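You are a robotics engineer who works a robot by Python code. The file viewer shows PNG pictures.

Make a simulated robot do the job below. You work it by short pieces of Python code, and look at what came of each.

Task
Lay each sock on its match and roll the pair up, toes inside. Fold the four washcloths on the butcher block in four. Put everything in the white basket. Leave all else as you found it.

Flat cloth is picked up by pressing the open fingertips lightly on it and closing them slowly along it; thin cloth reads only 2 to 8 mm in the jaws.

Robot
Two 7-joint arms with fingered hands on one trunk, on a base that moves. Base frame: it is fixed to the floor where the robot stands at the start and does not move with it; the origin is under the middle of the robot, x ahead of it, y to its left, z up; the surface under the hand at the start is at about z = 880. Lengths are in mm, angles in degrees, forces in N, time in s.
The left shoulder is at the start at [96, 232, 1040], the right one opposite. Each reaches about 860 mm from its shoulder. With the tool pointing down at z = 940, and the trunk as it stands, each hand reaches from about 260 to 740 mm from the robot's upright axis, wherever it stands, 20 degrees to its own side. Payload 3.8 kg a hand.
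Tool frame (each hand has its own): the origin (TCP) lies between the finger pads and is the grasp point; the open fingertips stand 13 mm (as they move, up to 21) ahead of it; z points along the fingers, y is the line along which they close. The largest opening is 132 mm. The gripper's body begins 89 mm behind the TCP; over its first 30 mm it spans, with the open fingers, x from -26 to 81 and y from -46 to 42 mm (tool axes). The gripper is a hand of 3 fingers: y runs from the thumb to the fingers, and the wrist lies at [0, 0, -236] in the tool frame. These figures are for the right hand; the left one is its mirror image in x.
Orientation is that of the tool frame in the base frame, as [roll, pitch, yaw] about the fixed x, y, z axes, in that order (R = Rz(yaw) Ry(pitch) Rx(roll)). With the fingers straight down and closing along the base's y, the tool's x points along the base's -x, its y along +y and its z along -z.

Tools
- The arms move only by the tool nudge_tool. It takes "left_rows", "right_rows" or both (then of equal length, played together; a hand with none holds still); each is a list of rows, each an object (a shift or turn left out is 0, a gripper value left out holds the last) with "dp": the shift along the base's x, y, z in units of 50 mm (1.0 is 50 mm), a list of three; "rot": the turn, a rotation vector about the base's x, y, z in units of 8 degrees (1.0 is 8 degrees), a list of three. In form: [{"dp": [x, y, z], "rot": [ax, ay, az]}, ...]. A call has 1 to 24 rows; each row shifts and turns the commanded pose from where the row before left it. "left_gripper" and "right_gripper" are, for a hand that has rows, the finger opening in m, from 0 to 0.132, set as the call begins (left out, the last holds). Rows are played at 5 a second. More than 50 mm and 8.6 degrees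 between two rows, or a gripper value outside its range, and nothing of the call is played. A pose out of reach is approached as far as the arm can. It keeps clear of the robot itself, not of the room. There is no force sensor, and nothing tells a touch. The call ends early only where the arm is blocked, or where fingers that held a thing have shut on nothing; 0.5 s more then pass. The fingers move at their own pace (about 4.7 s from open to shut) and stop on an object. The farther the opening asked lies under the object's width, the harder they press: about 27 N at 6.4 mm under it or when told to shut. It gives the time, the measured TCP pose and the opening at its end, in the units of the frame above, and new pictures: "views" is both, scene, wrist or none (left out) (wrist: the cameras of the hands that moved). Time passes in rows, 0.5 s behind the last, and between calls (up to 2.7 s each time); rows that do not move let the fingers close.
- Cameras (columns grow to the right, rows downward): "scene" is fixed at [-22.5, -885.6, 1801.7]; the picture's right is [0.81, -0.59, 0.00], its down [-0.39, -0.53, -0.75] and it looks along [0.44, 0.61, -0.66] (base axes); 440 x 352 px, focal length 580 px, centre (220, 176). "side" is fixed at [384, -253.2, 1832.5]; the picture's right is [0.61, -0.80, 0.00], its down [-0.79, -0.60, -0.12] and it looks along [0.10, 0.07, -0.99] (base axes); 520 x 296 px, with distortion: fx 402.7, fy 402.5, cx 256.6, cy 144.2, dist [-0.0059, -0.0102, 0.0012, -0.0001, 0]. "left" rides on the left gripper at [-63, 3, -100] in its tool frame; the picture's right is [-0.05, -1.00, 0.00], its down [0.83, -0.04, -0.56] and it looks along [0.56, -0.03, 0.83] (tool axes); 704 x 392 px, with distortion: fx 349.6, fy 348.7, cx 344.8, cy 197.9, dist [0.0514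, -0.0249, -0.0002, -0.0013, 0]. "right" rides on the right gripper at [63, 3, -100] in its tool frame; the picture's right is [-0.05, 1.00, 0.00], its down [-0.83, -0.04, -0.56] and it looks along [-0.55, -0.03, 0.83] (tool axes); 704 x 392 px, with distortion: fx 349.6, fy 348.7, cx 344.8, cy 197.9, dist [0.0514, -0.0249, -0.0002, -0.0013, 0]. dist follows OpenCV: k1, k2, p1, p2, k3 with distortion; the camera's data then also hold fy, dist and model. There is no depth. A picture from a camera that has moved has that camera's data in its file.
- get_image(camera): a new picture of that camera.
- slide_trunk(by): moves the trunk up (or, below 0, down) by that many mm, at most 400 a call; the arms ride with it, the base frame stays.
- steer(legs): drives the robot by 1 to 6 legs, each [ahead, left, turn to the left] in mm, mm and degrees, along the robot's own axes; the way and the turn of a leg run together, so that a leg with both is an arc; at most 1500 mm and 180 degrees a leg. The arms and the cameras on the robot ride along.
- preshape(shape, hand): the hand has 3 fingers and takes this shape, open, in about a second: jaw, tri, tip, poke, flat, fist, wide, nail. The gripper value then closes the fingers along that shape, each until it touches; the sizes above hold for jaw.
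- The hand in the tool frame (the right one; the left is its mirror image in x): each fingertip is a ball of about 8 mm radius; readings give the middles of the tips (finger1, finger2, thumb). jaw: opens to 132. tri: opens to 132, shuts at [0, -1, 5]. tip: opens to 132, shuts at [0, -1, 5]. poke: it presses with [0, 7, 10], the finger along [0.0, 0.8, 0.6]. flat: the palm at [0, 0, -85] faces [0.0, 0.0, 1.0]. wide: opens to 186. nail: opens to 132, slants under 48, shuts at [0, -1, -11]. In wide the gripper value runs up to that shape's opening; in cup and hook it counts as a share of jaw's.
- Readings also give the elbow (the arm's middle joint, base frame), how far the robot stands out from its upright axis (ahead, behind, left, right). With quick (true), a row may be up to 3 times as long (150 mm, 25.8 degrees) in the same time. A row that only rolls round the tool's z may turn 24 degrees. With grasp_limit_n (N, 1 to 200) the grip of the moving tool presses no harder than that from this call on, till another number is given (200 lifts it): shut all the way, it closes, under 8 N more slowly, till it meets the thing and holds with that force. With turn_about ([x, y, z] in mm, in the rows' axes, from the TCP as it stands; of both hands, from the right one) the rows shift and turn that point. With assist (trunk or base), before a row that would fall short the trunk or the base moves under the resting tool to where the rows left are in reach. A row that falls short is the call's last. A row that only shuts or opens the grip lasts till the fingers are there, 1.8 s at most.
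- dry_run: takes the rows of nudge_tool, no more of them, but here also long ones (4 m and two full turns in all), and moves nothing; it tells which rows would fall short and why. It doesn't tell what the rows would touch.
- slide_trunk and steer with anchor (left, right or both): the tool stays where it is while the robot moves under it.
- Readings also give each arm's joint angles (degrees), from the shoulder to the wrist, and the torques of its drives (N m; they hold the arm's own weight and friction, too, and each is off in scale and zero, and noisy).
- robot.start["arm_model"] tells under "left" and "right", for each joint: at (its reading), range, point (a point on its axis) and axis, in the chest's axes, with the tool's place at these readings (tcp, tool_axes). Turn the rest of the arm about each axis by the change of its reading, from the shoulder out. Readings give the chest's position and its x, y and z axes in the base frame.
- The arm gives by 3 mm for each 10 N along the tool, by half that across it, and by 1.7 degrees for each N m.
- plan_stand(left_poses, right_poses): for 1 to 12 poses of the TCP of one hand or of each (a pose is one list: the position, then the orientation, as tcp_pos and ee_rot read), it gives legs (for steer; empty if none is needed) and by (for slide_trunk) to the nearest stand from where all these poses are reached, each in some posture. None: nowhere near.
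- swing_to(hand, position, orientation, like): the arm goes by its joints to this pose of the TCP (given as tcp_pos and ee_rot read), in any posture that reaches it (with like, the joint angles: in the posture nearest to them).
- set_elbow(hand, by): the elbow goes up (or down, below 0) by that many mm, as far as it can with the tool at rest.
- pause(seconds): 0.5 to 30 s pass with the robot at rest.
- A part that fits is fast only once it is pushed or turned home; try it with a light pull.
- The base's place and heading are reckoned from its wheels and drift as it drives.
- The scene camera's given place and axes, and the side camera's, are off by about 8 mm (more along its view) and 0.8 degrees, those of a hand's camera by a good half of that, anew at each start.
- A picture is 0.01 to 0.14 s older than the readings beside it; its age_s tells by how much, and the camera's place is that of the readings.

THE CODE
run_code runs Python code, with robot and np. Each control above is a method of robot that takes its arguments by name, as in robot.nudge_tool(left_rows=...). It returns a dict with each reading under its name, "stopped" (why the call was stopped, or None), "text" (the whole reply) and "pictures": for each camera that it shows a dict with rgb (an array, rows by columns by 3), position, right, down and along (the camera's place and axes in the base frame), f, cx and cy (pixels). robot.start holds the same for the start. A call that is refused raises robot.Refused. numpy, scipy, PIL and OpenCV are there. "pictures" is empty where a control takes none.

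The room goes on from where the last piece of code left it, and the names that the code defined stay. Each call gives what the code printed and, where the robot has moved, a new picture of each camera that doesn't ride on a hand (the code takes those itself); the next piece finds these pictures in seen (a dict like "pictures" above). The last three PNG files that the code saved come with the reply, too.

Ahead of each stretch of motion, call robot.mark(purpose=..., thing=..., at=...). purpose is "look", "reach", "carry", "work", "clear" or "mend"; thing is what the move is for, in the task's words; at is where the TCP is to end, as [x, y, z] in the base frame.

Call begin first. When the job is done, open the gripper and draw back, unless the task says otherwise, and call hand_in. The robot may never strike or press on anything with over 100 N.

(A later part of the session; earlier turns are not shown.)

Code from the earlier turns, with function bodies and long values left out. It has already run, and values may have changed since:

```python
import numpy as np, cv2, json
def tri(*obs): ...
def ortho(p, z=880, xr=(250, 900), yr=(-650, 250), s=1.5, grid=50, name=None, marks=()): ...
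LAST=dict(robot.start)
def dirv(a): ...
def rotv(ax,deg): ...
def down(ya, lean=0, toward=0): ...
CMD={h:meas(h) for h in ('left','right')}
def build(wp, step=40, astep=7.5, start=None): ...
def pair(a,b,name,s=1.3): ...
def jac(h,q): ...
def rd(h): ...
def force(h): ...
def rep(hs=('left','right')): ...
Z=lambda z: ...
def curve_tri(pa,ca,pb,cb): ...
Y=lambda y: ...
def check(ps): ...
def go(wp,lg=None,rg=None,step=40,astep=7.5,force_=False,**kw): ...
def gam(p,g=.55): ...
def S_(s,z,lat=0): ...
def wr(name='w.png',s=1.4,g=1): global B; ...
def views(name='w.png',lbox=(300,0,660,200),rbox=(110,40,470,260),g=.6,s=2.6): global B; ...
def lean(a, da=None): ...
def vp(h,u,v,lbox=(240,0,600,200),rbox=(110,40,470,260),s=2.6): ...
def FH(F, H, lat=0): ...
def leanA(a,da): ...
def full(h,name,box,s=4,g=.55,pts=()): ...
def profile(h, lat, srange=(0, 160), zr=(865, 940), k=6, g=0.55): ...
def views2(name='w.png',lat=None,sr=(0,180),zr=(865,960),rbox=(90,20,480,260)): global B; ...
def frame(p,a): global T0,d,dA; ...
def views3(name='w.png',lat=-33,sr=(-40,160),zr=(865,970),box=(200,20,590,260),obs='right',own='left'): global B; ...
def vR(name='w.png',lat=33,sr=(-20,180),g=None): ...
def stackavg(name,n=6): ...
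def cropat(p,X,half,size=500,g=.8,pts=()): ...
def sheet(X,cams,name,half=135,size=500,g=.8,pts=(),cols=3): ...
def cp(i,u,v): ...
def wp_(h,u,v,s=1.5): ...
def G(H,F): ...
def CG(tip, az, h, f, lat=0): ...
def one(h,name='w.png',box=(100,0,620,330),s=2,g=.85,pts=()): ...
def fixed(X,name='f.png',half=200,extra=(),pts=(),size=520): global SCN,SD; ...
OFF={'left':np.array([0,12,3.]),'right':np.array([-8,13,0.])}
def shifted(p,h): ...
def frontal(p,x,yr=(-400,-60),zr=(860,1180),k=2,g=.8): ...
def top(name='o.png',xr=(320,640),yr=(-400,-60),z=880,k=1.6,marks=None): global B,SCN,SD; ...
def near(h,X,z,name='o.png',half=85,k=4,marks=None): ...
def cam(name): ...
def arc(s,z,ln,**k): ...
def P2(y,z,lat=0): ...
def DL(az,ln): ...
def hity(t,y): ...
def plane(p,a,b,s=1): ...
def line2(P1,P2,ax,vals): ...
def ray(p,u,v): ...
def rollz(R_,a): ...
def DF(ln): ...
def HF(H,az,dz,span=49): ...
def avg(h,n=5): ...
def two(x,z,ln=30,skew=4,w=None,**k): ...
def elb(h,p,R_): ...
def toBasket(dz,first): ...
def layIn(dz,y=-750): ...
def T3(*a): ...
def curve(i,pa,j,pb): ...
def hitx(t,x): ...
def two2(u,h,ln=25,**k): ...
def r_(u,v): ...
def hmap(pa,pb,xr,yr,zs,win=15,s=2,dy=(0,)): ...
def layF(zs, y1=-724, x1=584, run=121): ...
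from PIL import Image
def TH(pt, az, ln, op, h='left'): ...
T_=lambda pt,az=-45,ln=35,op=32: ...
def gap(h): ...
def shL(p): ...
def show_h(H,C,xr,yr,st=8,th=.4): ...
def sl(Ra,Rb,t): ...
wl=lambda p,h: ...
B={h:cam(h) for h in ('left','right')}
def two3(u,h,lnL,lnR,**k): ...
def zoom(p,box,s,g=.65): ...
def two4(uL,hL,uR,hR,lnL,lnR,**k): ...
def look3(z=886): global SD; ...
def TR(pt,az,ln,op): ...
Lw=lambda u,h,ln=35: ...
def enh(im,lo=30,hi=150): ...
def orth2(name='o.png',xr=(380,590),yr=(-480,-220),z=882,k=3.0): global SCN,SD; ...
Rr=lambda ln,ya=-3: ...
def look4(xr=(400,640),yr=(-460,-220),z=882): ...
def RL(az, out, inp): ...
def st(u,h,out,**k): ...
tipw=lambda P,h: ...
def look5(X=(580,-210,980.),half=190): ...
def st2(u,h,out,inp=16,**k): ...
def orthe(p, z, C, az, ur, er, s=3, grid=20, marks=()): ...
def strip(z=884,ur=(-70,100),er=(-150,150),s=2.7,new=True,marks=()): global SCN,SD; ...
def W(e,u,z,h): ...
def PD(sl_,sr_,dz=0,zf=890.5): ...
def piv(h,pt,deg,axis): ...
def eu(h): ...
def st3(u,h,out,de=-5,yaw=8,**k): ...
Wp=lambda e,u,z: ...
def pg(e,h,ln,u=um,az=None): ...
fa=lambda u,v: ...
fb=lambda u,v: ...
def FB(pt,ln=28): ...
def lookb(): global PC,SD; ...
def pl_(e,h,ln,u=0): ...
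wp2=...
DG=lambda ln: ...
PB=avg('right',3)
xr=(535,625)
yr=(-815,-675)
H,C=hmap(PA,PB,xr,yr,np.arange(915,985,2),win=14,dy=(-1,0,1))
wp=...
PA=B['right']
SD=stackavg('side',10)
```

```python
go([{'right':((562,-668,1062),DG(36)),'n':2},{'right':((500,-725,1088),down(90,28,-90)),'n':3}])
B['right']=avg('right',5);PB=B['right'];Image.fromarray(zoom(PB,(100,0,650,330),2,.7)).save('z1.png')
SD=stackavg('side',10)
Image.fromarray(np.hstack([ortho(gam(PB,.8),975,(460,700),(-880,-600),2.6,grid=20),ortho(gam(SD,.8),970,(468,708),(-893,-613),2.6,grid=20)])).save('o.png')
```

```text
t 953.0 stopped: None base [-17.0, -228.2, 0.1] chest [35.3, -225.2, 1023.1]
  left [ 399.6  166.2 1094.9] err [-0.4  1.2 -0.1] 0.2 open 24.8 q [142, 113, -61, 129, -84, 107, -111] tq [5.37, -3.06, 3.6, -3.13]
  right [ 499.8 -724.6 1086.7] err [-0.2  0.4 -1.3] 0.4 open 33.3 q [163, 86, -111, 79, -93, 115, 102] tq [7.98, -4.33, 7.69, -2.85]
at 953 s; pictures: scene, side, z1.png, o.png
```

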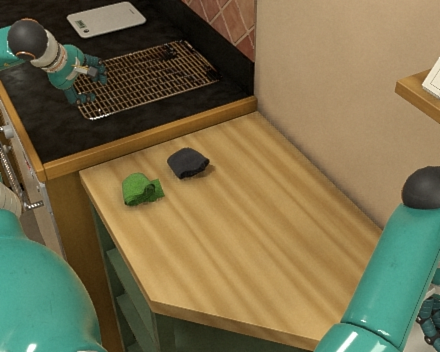

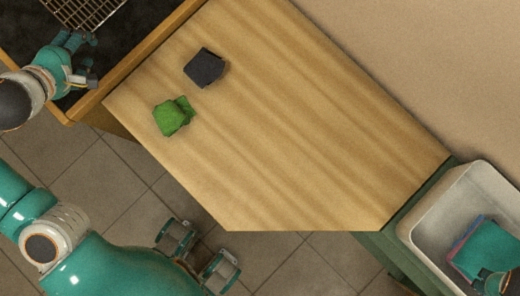

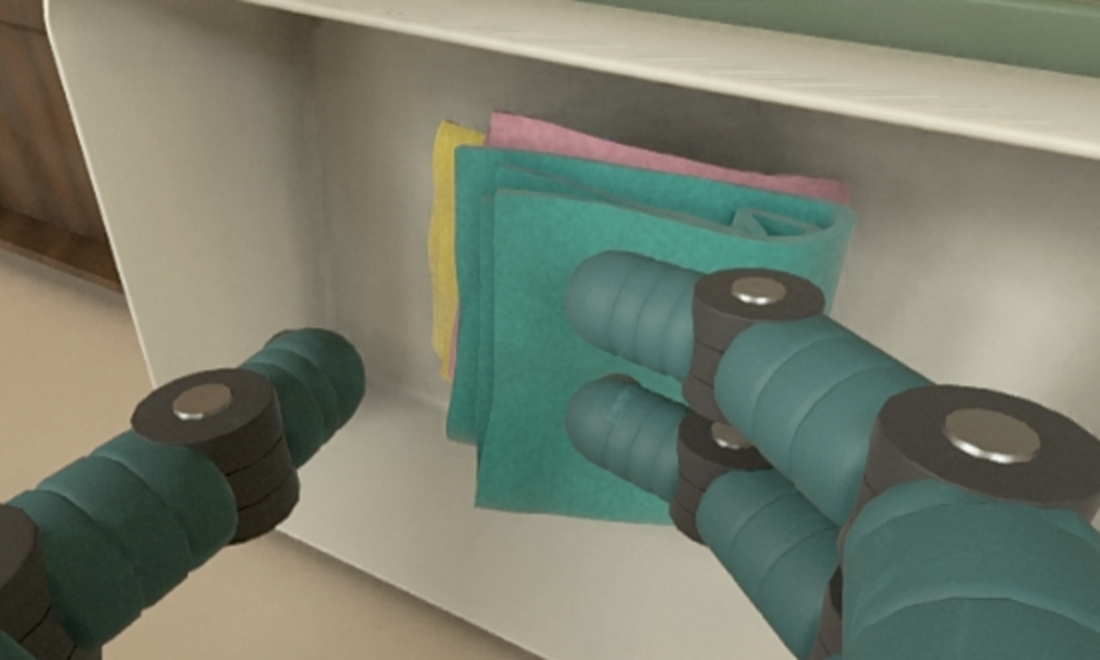

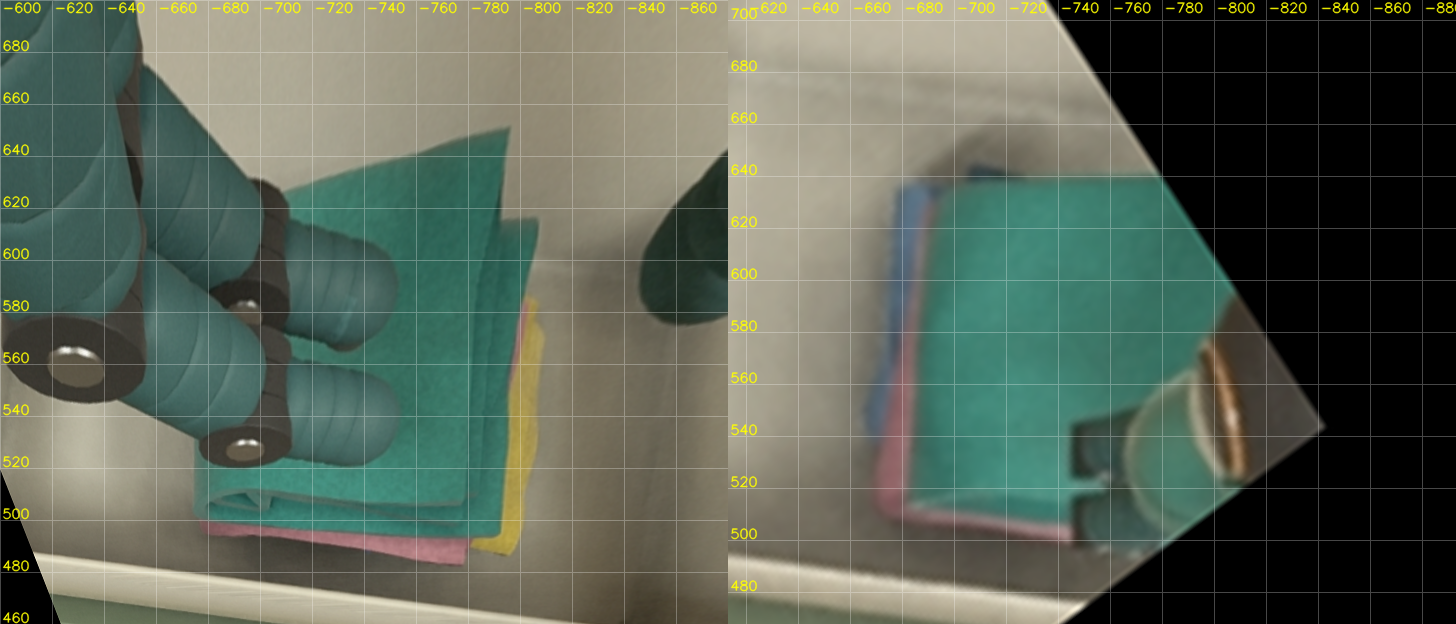

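```python
from PIL import Image
sd=cam('side'); sc=cam('scene')
Image.fromarray(sd['rgb']).resize((1560,888),Image.LANCZOS).save('sd.png')
Image.fromarray(sc['rgb']).resize((1320,1056),Image.LANCZOS).save('sc.png')
r=cam('right'); Image.fromarray(r['rgb']).resize((1408,784),Image.LANCZOS).save('r.png')
print(CMD)
```

```text
{'left': (array([ 400.,  165., 1095.]), array([[-4.22618262e-01,  7.14180282e-01,  5.57978789e-01],
       [ 9.06307787e-01,  3.33027735e-01,  2.60189783e-01],
       [ 7.70654002e-17,  6.15661475e-01, -7.88010754e-01]])), 'right': (array([ 500., -725., 1088.]), array([[-1.00000000e+00,  7.41301338e-17,  2.41159133e-17],
       [ 5.83521749e-17,  8.82947593e-01, -4.69471563e-01],
       [-5.67730844e-17, -4.69471563e-01, -8.82947593e-01]]))}
at 953 s; pictures: sd.png, sc.png, r.png
```

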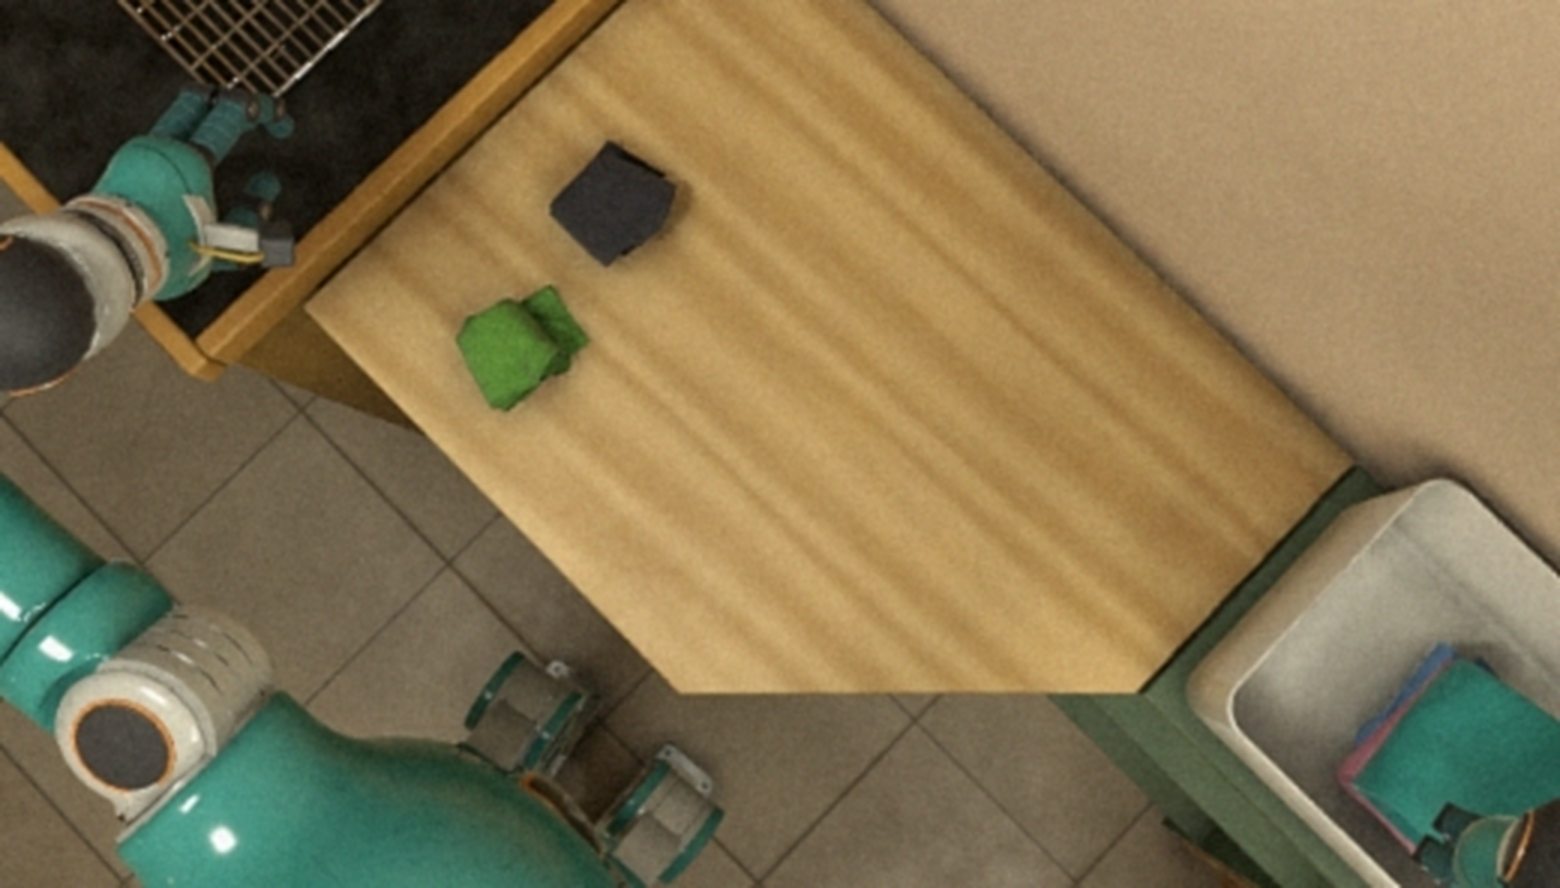

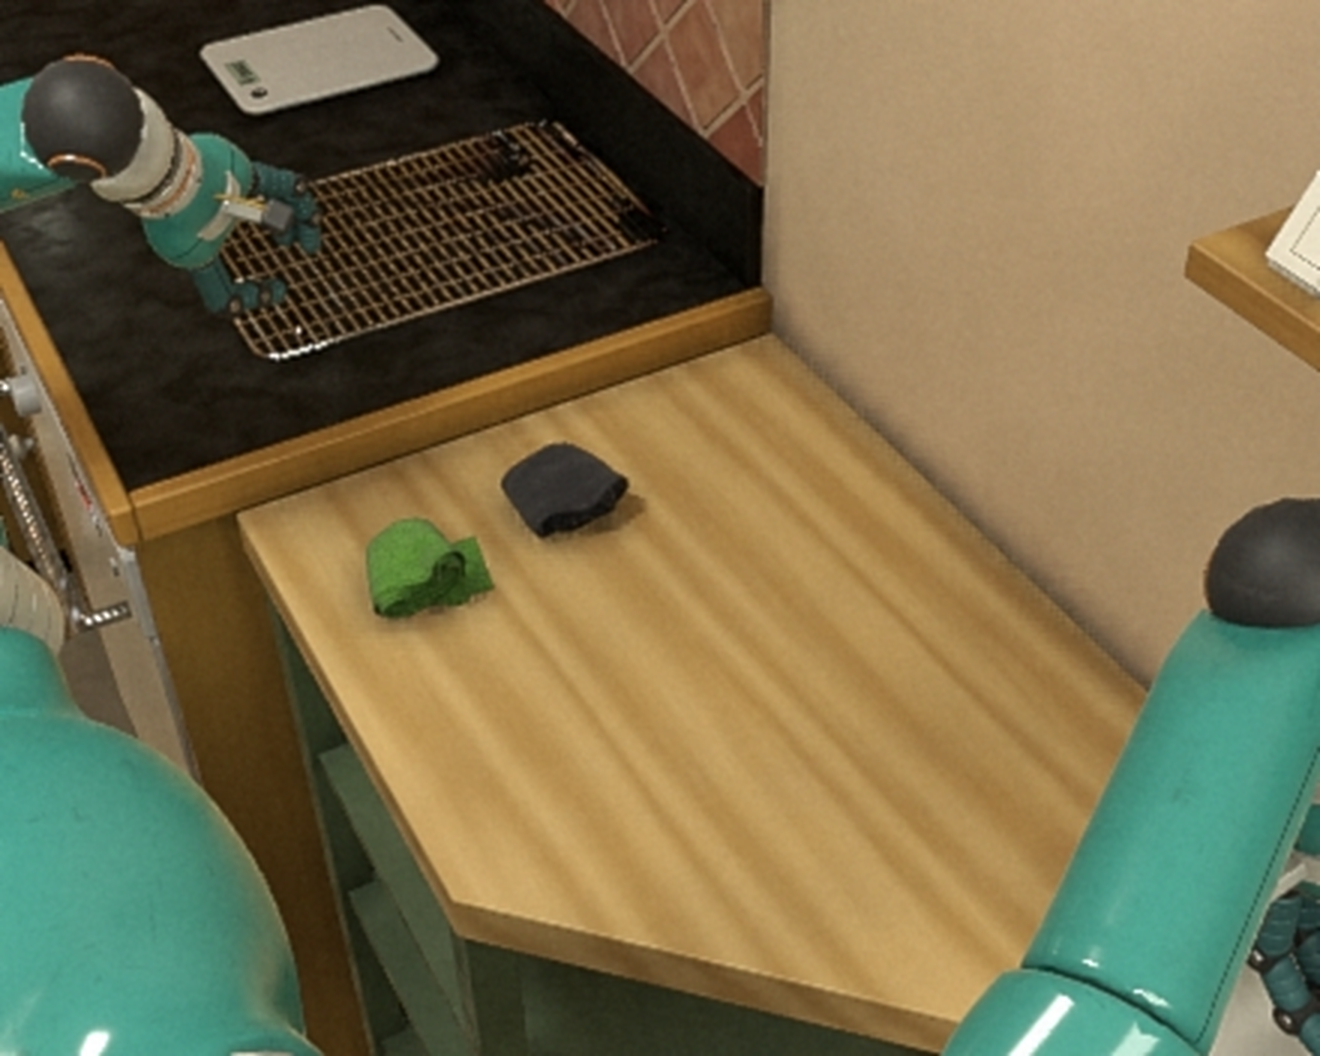

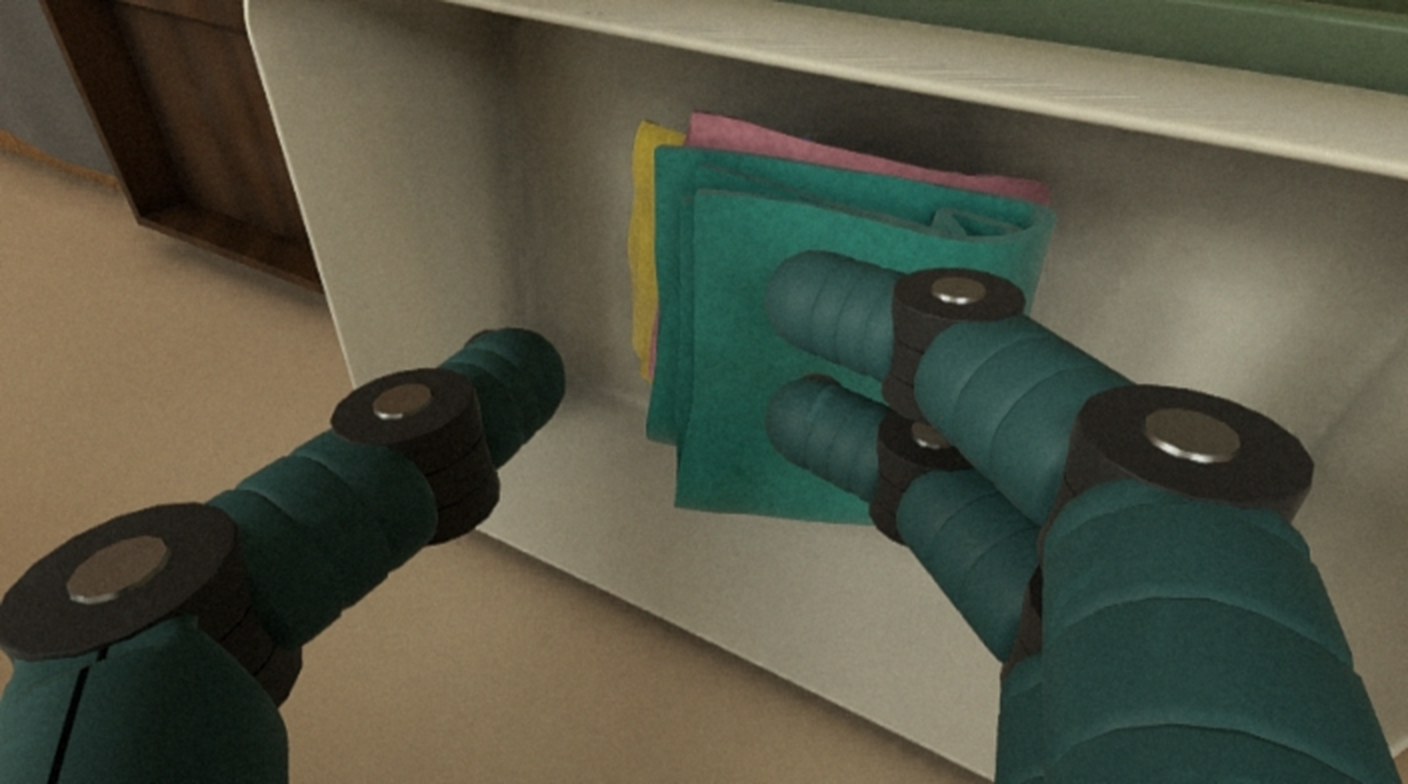

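```python
SD=stackavg('side',12);SCN=stackavg('scene',12);B={h:avg(h,4) for h in ('left','right')}
sheet(np.array([465,10,895.]),[SD,SCN,B['left']],'f.png',half=150,size=620,g=.6)
Image.fromarray(np.hstack([ortho(gam(p,.6),900,(340,620),(-90,110),3.2,grid=20) for p in (SD,SCN)])).save('o.png')
Image.fromarray(B['left']['rgb'].astype(np.uint8)).resize((1408,784),Image.LANCZOS).save('l.png')
print(LAST['text'])
```

```text
time_s: 953.0
left_tcp_pos: [399.6, 166.2, 1094.9]
left_ee_rot: [141.8, 0.1, 114.9]
left_opening: 24.8
left_shape: jaw
left_fingertips: [[-12.1, 20.6, 4.7], [12.1, 21.3, 5.8], [0.2, -21.9, 3.4]]
left_joint angles: [141.7, 113.3, -60.7, 128.7, -84.4, 107.2, -111.4]
left_joint torques: [5.37, -3.06, 3.6, -3.13, -0.69, -0.29, -0.03]
left_elbow: [118.0, 315.1, 1128.0]
right_tcp_pos: [499.8, -724.6, 1086.7]
right_ee_rot: [-152.2, 0.0, -179.7]
right_opening: 33.3
right_shape: jaw
right_fingertips: [[11.4, 23.3, 4.7], [-12.8, 23.8, 4.4], [0.0, -25.8, 3.8]]
right_joint angles: [163.2, 86.5, -111.2, 78.7, -93.0, 115.1, 101.6]
right_joint torques: [7.98, -4.33, 7.69, -2.85, -0.5, 0.27, -0.03]
right_elbow: [228.8, -696.8, 1196.9]
right joints allow a turn about the tool's z of: [70.0, -270.0]
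trunk travel left (down, up): [-323.0, 158.0]
robot x, y, heading: [-17.0, -228.2, 0.1]
stands out: [560.0, 280.0, 610.0, 550.0]
chest position: [35.3, -225.2, 1023.1]
chest axes: [[0.8564, -0.001, -0.5163], [0.0012, 1.0, 0.0], [0.5163, -0.0006, 0.8564]]
at 953 s; pictures: f.png, o.png, l.png
```

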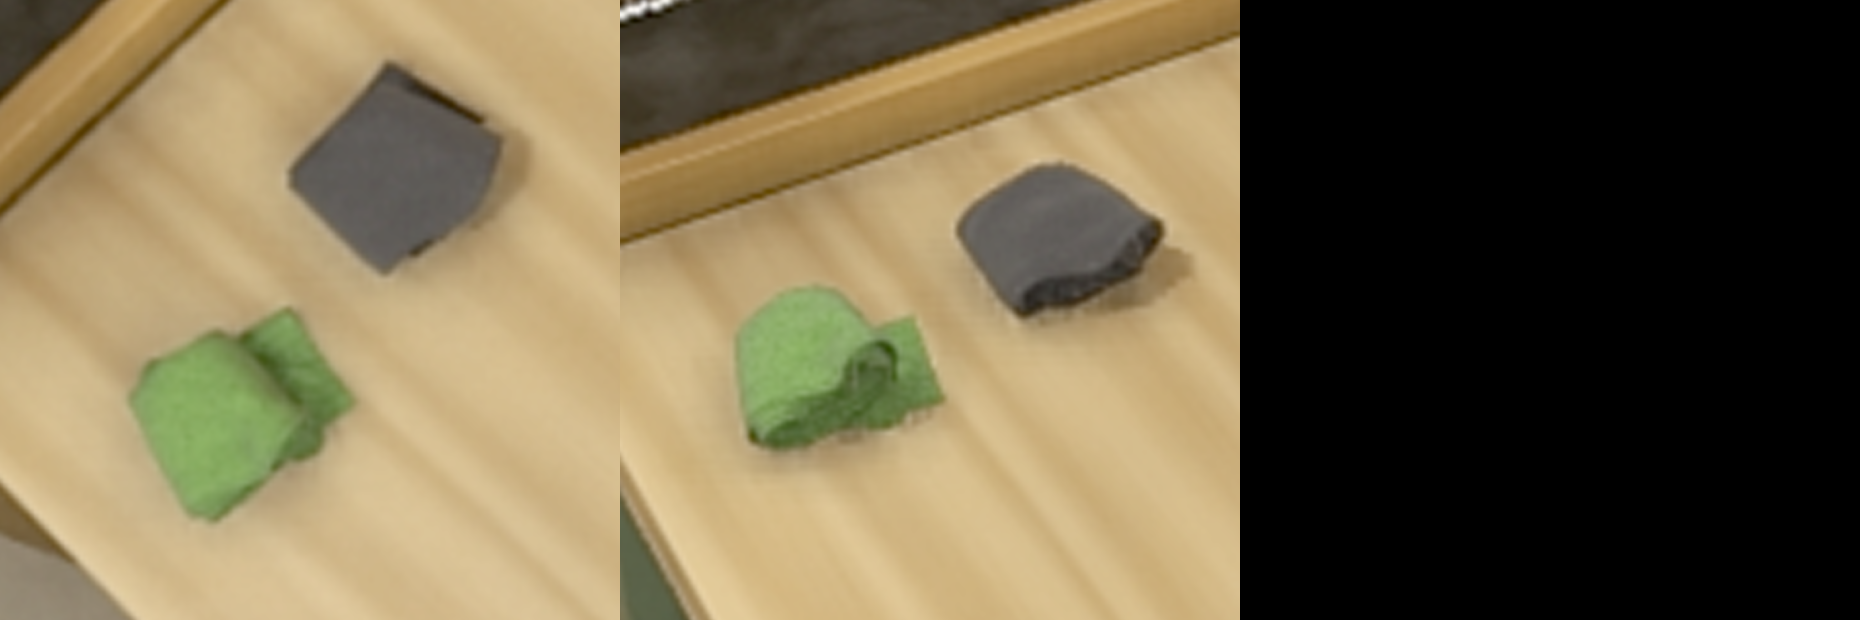

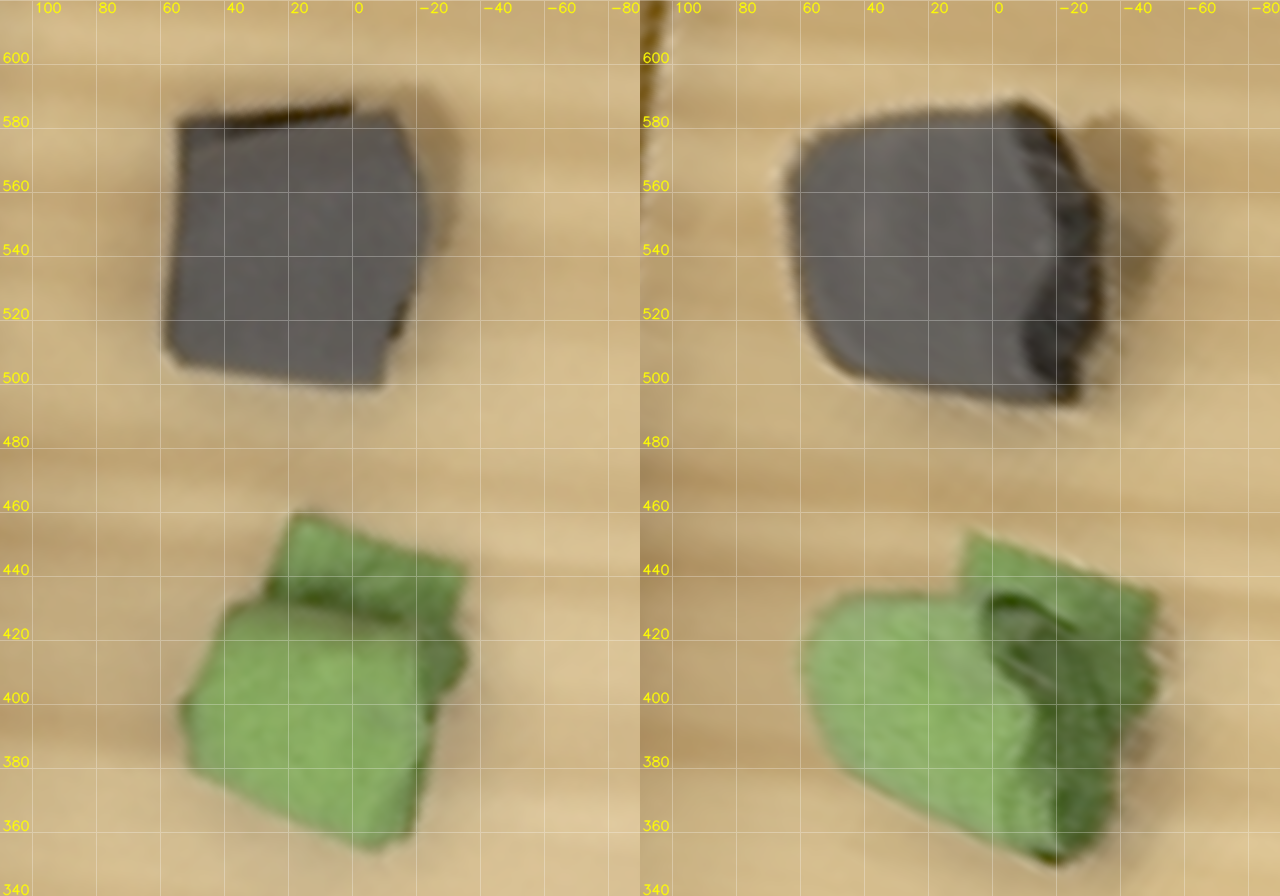

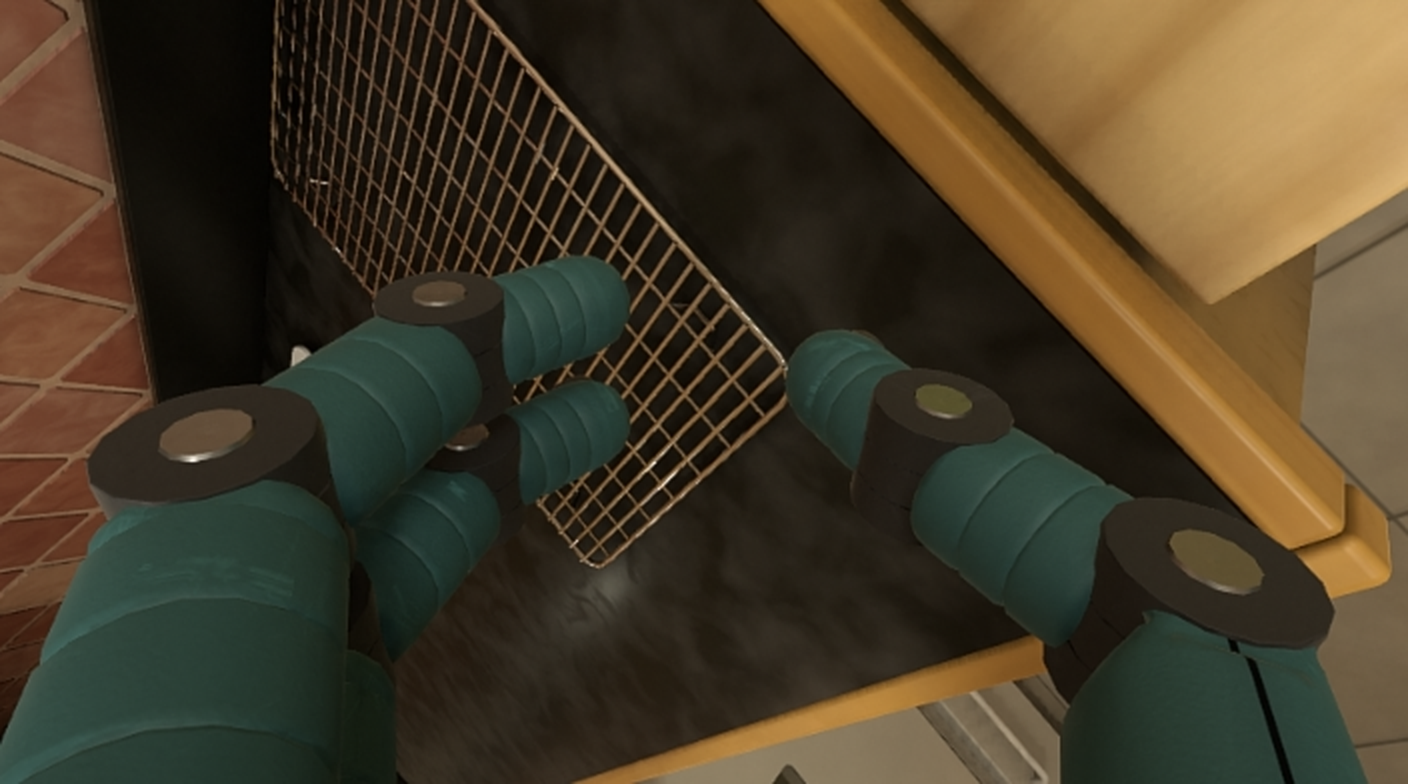

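```python
def sdR(p):
    return dict(p,position=np.asarray(p['position'])+OFF['right'])
def enh(p,lo,hi):
    return dict(p,rgb=np.clip((np.asarray(p['rgb']).astype(np.float32)-lo)*255/(hi-lo),0,255))
rows=[]
for z in (882,1004):
    rows.append(np.hstack([ortho(enh(p,30,220),z,(440,760),(-800,-500),2.2,grid=20) for p in (sdR(SD),B['right'])]))
Image.fromarray(np.vstack(rows)).save('o.png')
Image.fromarray(zoom(enh(SD,40,220),(385,150,520,296),8,1.0)).save('z.png')
```

```text
at 953 s; pictures: o.png, z.png
```

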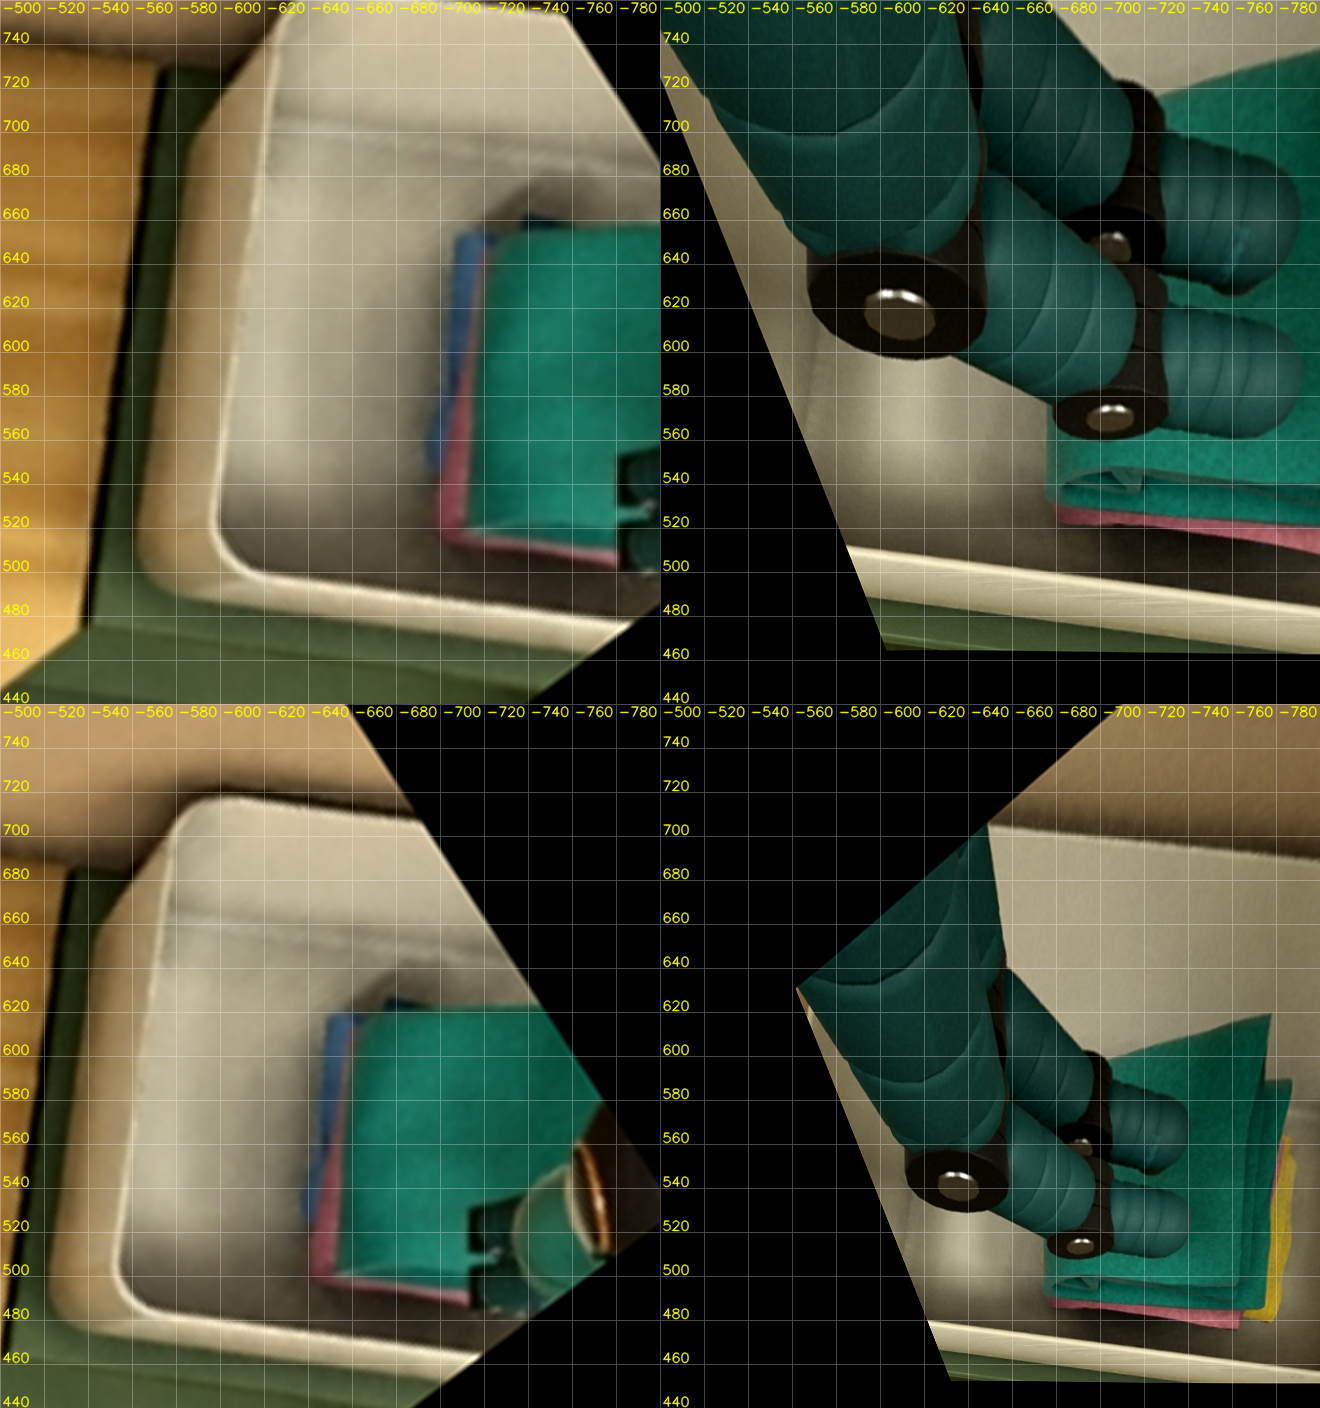

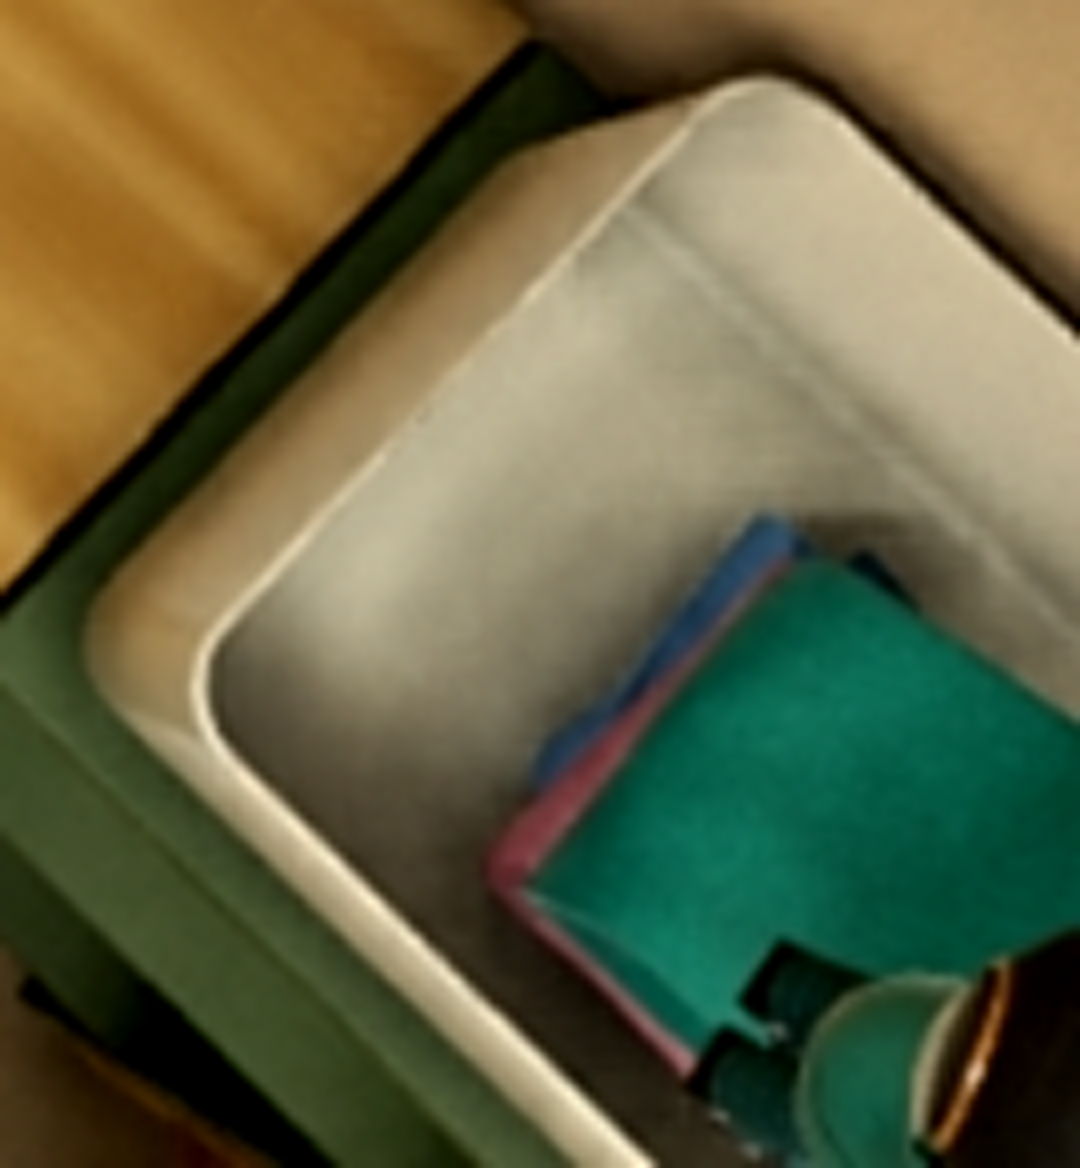

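```python
def RR(az,back,side=0):
    # thumb on the far side; back>0: wrist toward the robot; side>0: wrist toward the left (+y)
    R0=down(az+180)
    R1=rotv(dirv(az),-side)@R0
    return rotv(dirv(az+90),-back)@R1
for a in [(-17,35,0),(-7.5,-20,8)]:
    print(np.round(RR(*a),2))
wp=[{'right':((492,-560,1080),down(122,26,-55))},
    {'right':((440,-300,1030),down(150,28,-25))},
    {'right':((375,-10,975),RR(-17,35))}]
print(check(build(wp,45,8)))
for nm,p,Rm in [('gr',(385,25,915),RR(-17,35)),('gr2',(385,25,895),RR(-17,40)),('over',(600,-630,1080),RR(-7.5,0,0)),('over2',(600,-630,1080),RR(-7.5,15,5)),('dn',(545,-630,905),RR(-7.5,-20,8)),('dn2',(545,-630,905),RR(-7.5,-30,8)),('grey',(535,32,895),RR(0,0,-22)),('grey2',(535,32,895),RR(0,20,-8)),('grey3',(535,32,895),RR(0,28,0)),('gp',(645,-641,905),RR(-7.5,0,5)),('gp2',(645,-641,905),RR(-7.5,-10,5))]:
    w=np.array(p)-236*Rm[:,2]
    print(nm,np.round(w),round(np.linalg.norm(w-np.array([81,-460,1040]))),elb('right',np.array(p,float),Rm))
```

```text
[[-0.29 -0.78  0.55]
 [-0.96  0.24 -0.17]
 [ 0.   -0.57 -0.82]]
[[-0.08 -0.93 -0.35]
 [-0.99  0.12 -0.09]
 [ 0.13  0.34 -0.93]]
True
right [385.  25. 915.] q [154.  -7. -84.  65. -92.  97. 119.] minmargin 16.0 err 0.0 elbow [ 285. -231. 1145.]
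gr [ 256.   65. 1108.] 557 [153.83140353  -6.79610591 -84.43964522  65.09561634 -91.85878796
  97.10856702 118.55246599]
right [385.  25. 895.] q [153.  -9. -87.  66. -95.  97. 122.] minmargin 14.0 err 0.0 elbow [ 280. -221. 1134.]
gr2 [ 240.   69. 1076.] 554 [153.12394608  -9.38379786 -87.22753856  66.42866273 -95.4362534
  97.27779032 122.06742649]
right [ 600. -630. 1080.] q [ 152.   61. -115.   29.  -61.  110.    4.] minmargin 5.0 err 0.0 elbow [ 328. -588. 1201.]
over [ 600. -630. 1316.] 612 [ 151.91529286   60.96433668 -115.14373461   29.38279867  -61.38513529
  110.13881153    4.10663402]
right [ 600. -630. 1080.] q [149.  78. -91.  65. -83. 102.  25.] minmargin 13.0 err 0.0 elbow [ 278. -668. 1183.]
over2 [ 542. -602. 1307.] 552 [148.5014055   78.334676   -91.43014025  65.23279198 -83.07750187
 101.56513294  24.67925716]
right [ 545. -630.  905.] q [ 139.   68. -119.   56.  -60.  105.   15.] minmargin 10.0 err 0.0 elbow [ 331. -632. 1145.]
dn [ 629. -608. 1125.] 573 [ 139.22935535   67.64522927 -118.57319664   56.2688288   -59.79341432
  104.57630284   15.35474568]
right [ 545. -630.  905.] q [ 134.   56. -127.   36.  -52.  115.    3.] minmargin 0.0 err 0.0 elbow [ 368. -584. 1118.]
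dn2 [ 665. -613. 1107.] 608 [ 134.49326991   56.27798614 -126.81629784   35.72277188  -51.56128032
  114.54689965    2.94389813]
right [535.  32. 895.] q [136.   4. -78.  34. -69.  76.  58.] minmargin 27.0 err 0.0 elbow [ 357. -295. 1084.]
grey [ 535.  -56. 1114.] 612 [135.74111885   4.0809286  -77.63556542  33.58477037 -69.01121588
  76.11142858  57.95641746]
right [535.  32. 895.] q [139.   1. -80.  45. -92.  79.  74.] minmargin 24.0 err 0.0 elbow [ 343. -278. 1097.]
grey2 [ 4.550e+02 -1.000e+00  1.115e+03] 597 [139.37201345   1.26760651 -79.78200333  45.07403325 -92.30006257
  78.73367396  73.51765928]
right [535.  32. 895.] q [142.  -5. -83.  41. -98.  83.  77.] minmargin 18.0 err 0.0 elbow [ 321. -249. 1096.]
grey3 [ 424.   32. 1103.] 603 [142.0424033   -4.75804082 -83.44730506  41.05001965 -98.17021031
  82.75371537  77.06808726]
right [ 645. -641.  905.] q [ 132.   64. -104.   43.  -71.   93.   12.] minmargin 22.0 err 0.0 elbow [ 349. -618. 1120.]
gp [ 648. -621. 1140.] 597 [ 131.98748506   64.07725172 -103.5805061    43.11732968  -71.04714917
   92.64185565   12.06503279]
right [ 645. -641.  905.] q [127.  48. -97.  11. -77. 105.  -4.] minmargin 9.0 err 9.0 elbow [ 390. -543. 1086.]
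gp2 [ 688. -626. 1137.] 637 [126.88059314  48.37461732 -96.62174851  11.00467724 -77.17142809
 105.34480317  -4.20793333]
at 953 s; pictures: scene, side
```

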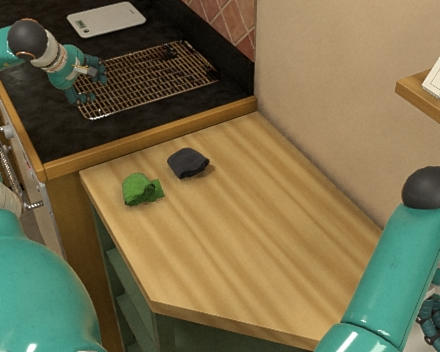

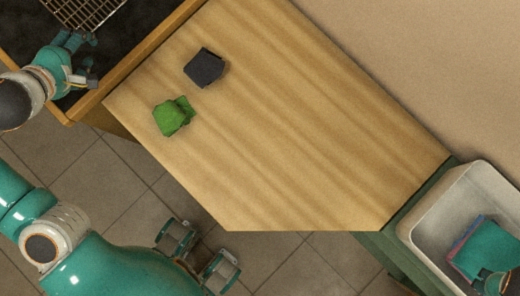

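```python
wp=[{'right':((492,-560,1078),down(122,27,-55))},
    {'right':((440,-300,1030),down(148,30,-28))},
    {'right':((385,-50,980),RR(-18,35))},
    {'right':((372,18,966),RR(-17,35))}]
robot.mark(purpose='reach',thing='green sock roll',at=[385,25,910])
go(wp,rg=92,step=48,astep=8,grasp_limit_n=200)
B['right']=avg('right',4)
Image.fromarray(gam(B['right'],.75)['rgb'].astype(np.uint8)).resize((1408,784),Image.LANCZOS).save('r.png')
fixed(np.array([400,15,910.]),half=130,size=600)
```

```text
t 957.2 stopped: None base [-17.0, -228.2, 0.1] chest [35.3, -225.2, 1023.4]
  left [ 399.7  166.  1095. ] err [-0.3  1.   0. ] 0.3 open 24.8 q [142, 113, -61, 129, -84, 107, -111] tq [4.85, -2.14, 3.18, -2.9]
  right [371.4  18.4 965.6] err [-0.6  0.4 -0.4] 0.2 open 88.7 q [162, -4, -84, 66, -84, 98, 117] tq [9.39, 7.74, 6.27, -4.16]
at 957 s; pictures: scene, side, r.png, f.png
```

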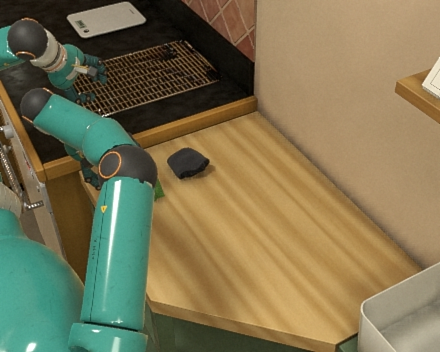

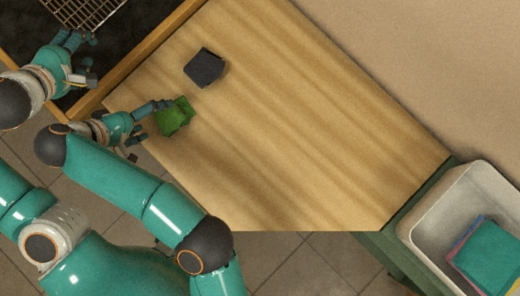

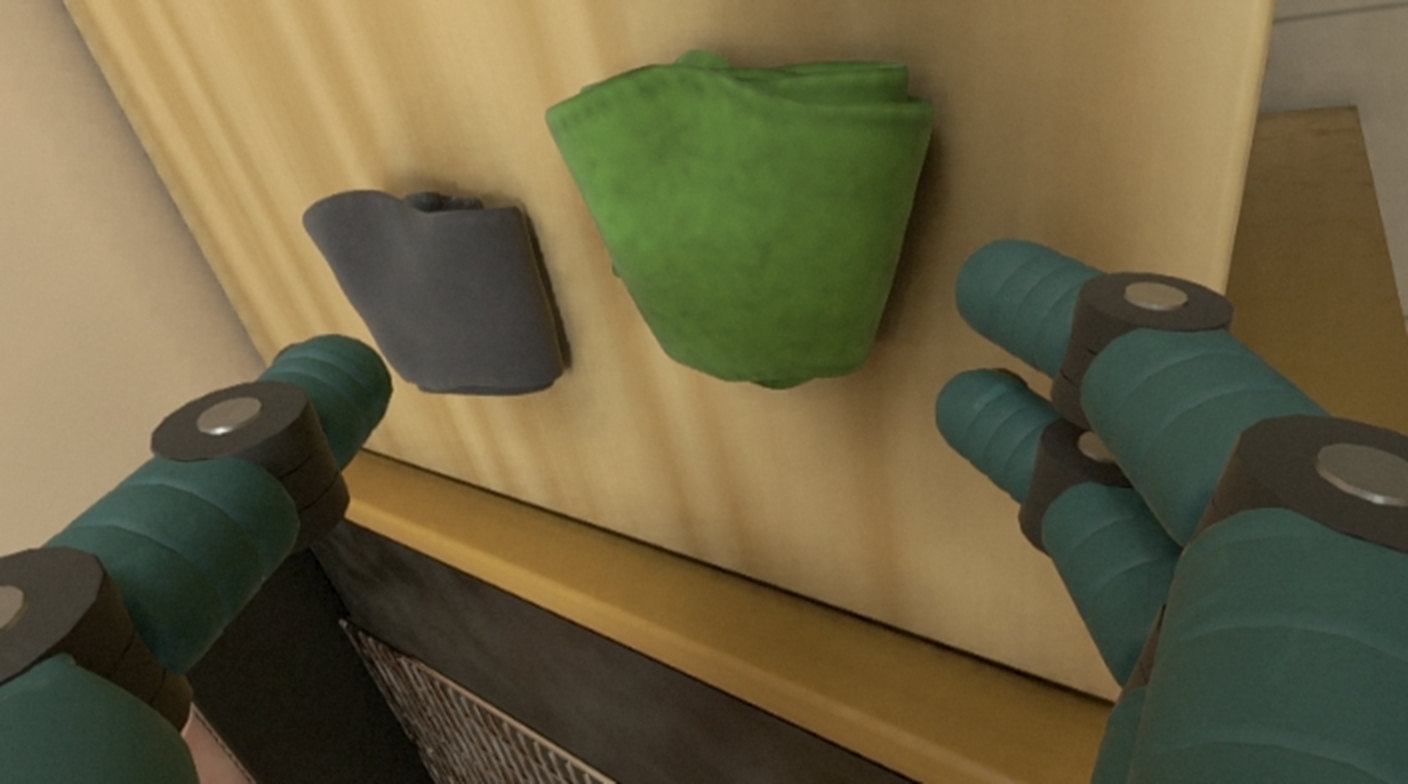

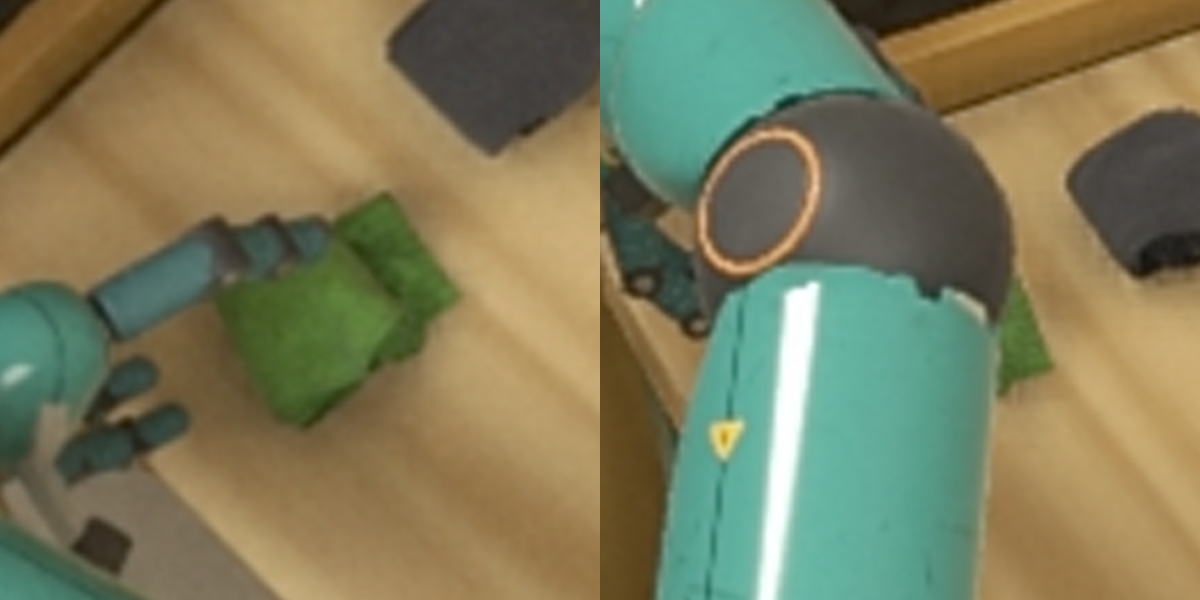

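```python
GH=B['right']; S_=sdR(SD)
def sp(u,v):
    p,a,b=cp(0,u,v); return (sdR(p),a,b)
for nm,(u,v),(a,b) in [('far right top',(550,112),(398,312)),('near right',(928,108),(292,424)),('grey near right',(522,210),(494,152)),('grey near left',(560,378),(390,55))]:
    print(nm,tri((GH,u/2,v/2),sp(a,b)))
Image.fromarray(np.vstack([np.hstack([ortho(gam(p,.6),z,(320,600),(-50,110),2.6,grid=20) for z in (885,905,925)]) for p in (GH,S_)])).save('o.png')
```

```text
far right top (array([410.1300284 , -21.32059638, 937.60730243]), [6.2786385264926645, 6.278638526492659])
near right (array([347.21940657,  -2.95756069, 900.01319993]), [3.418272762675129, 3.418272762675143])
grey near right (array([493.66371214,   2.02696475, 887.2871952 ]), [5.731200232552001, 5.731200232552011])
grey near left (array([501.2433499 ,  63.77680844, 892.92413767]), [5.143426390534501, 5.143426390534442])
at 957 s; pictures: o.png
```

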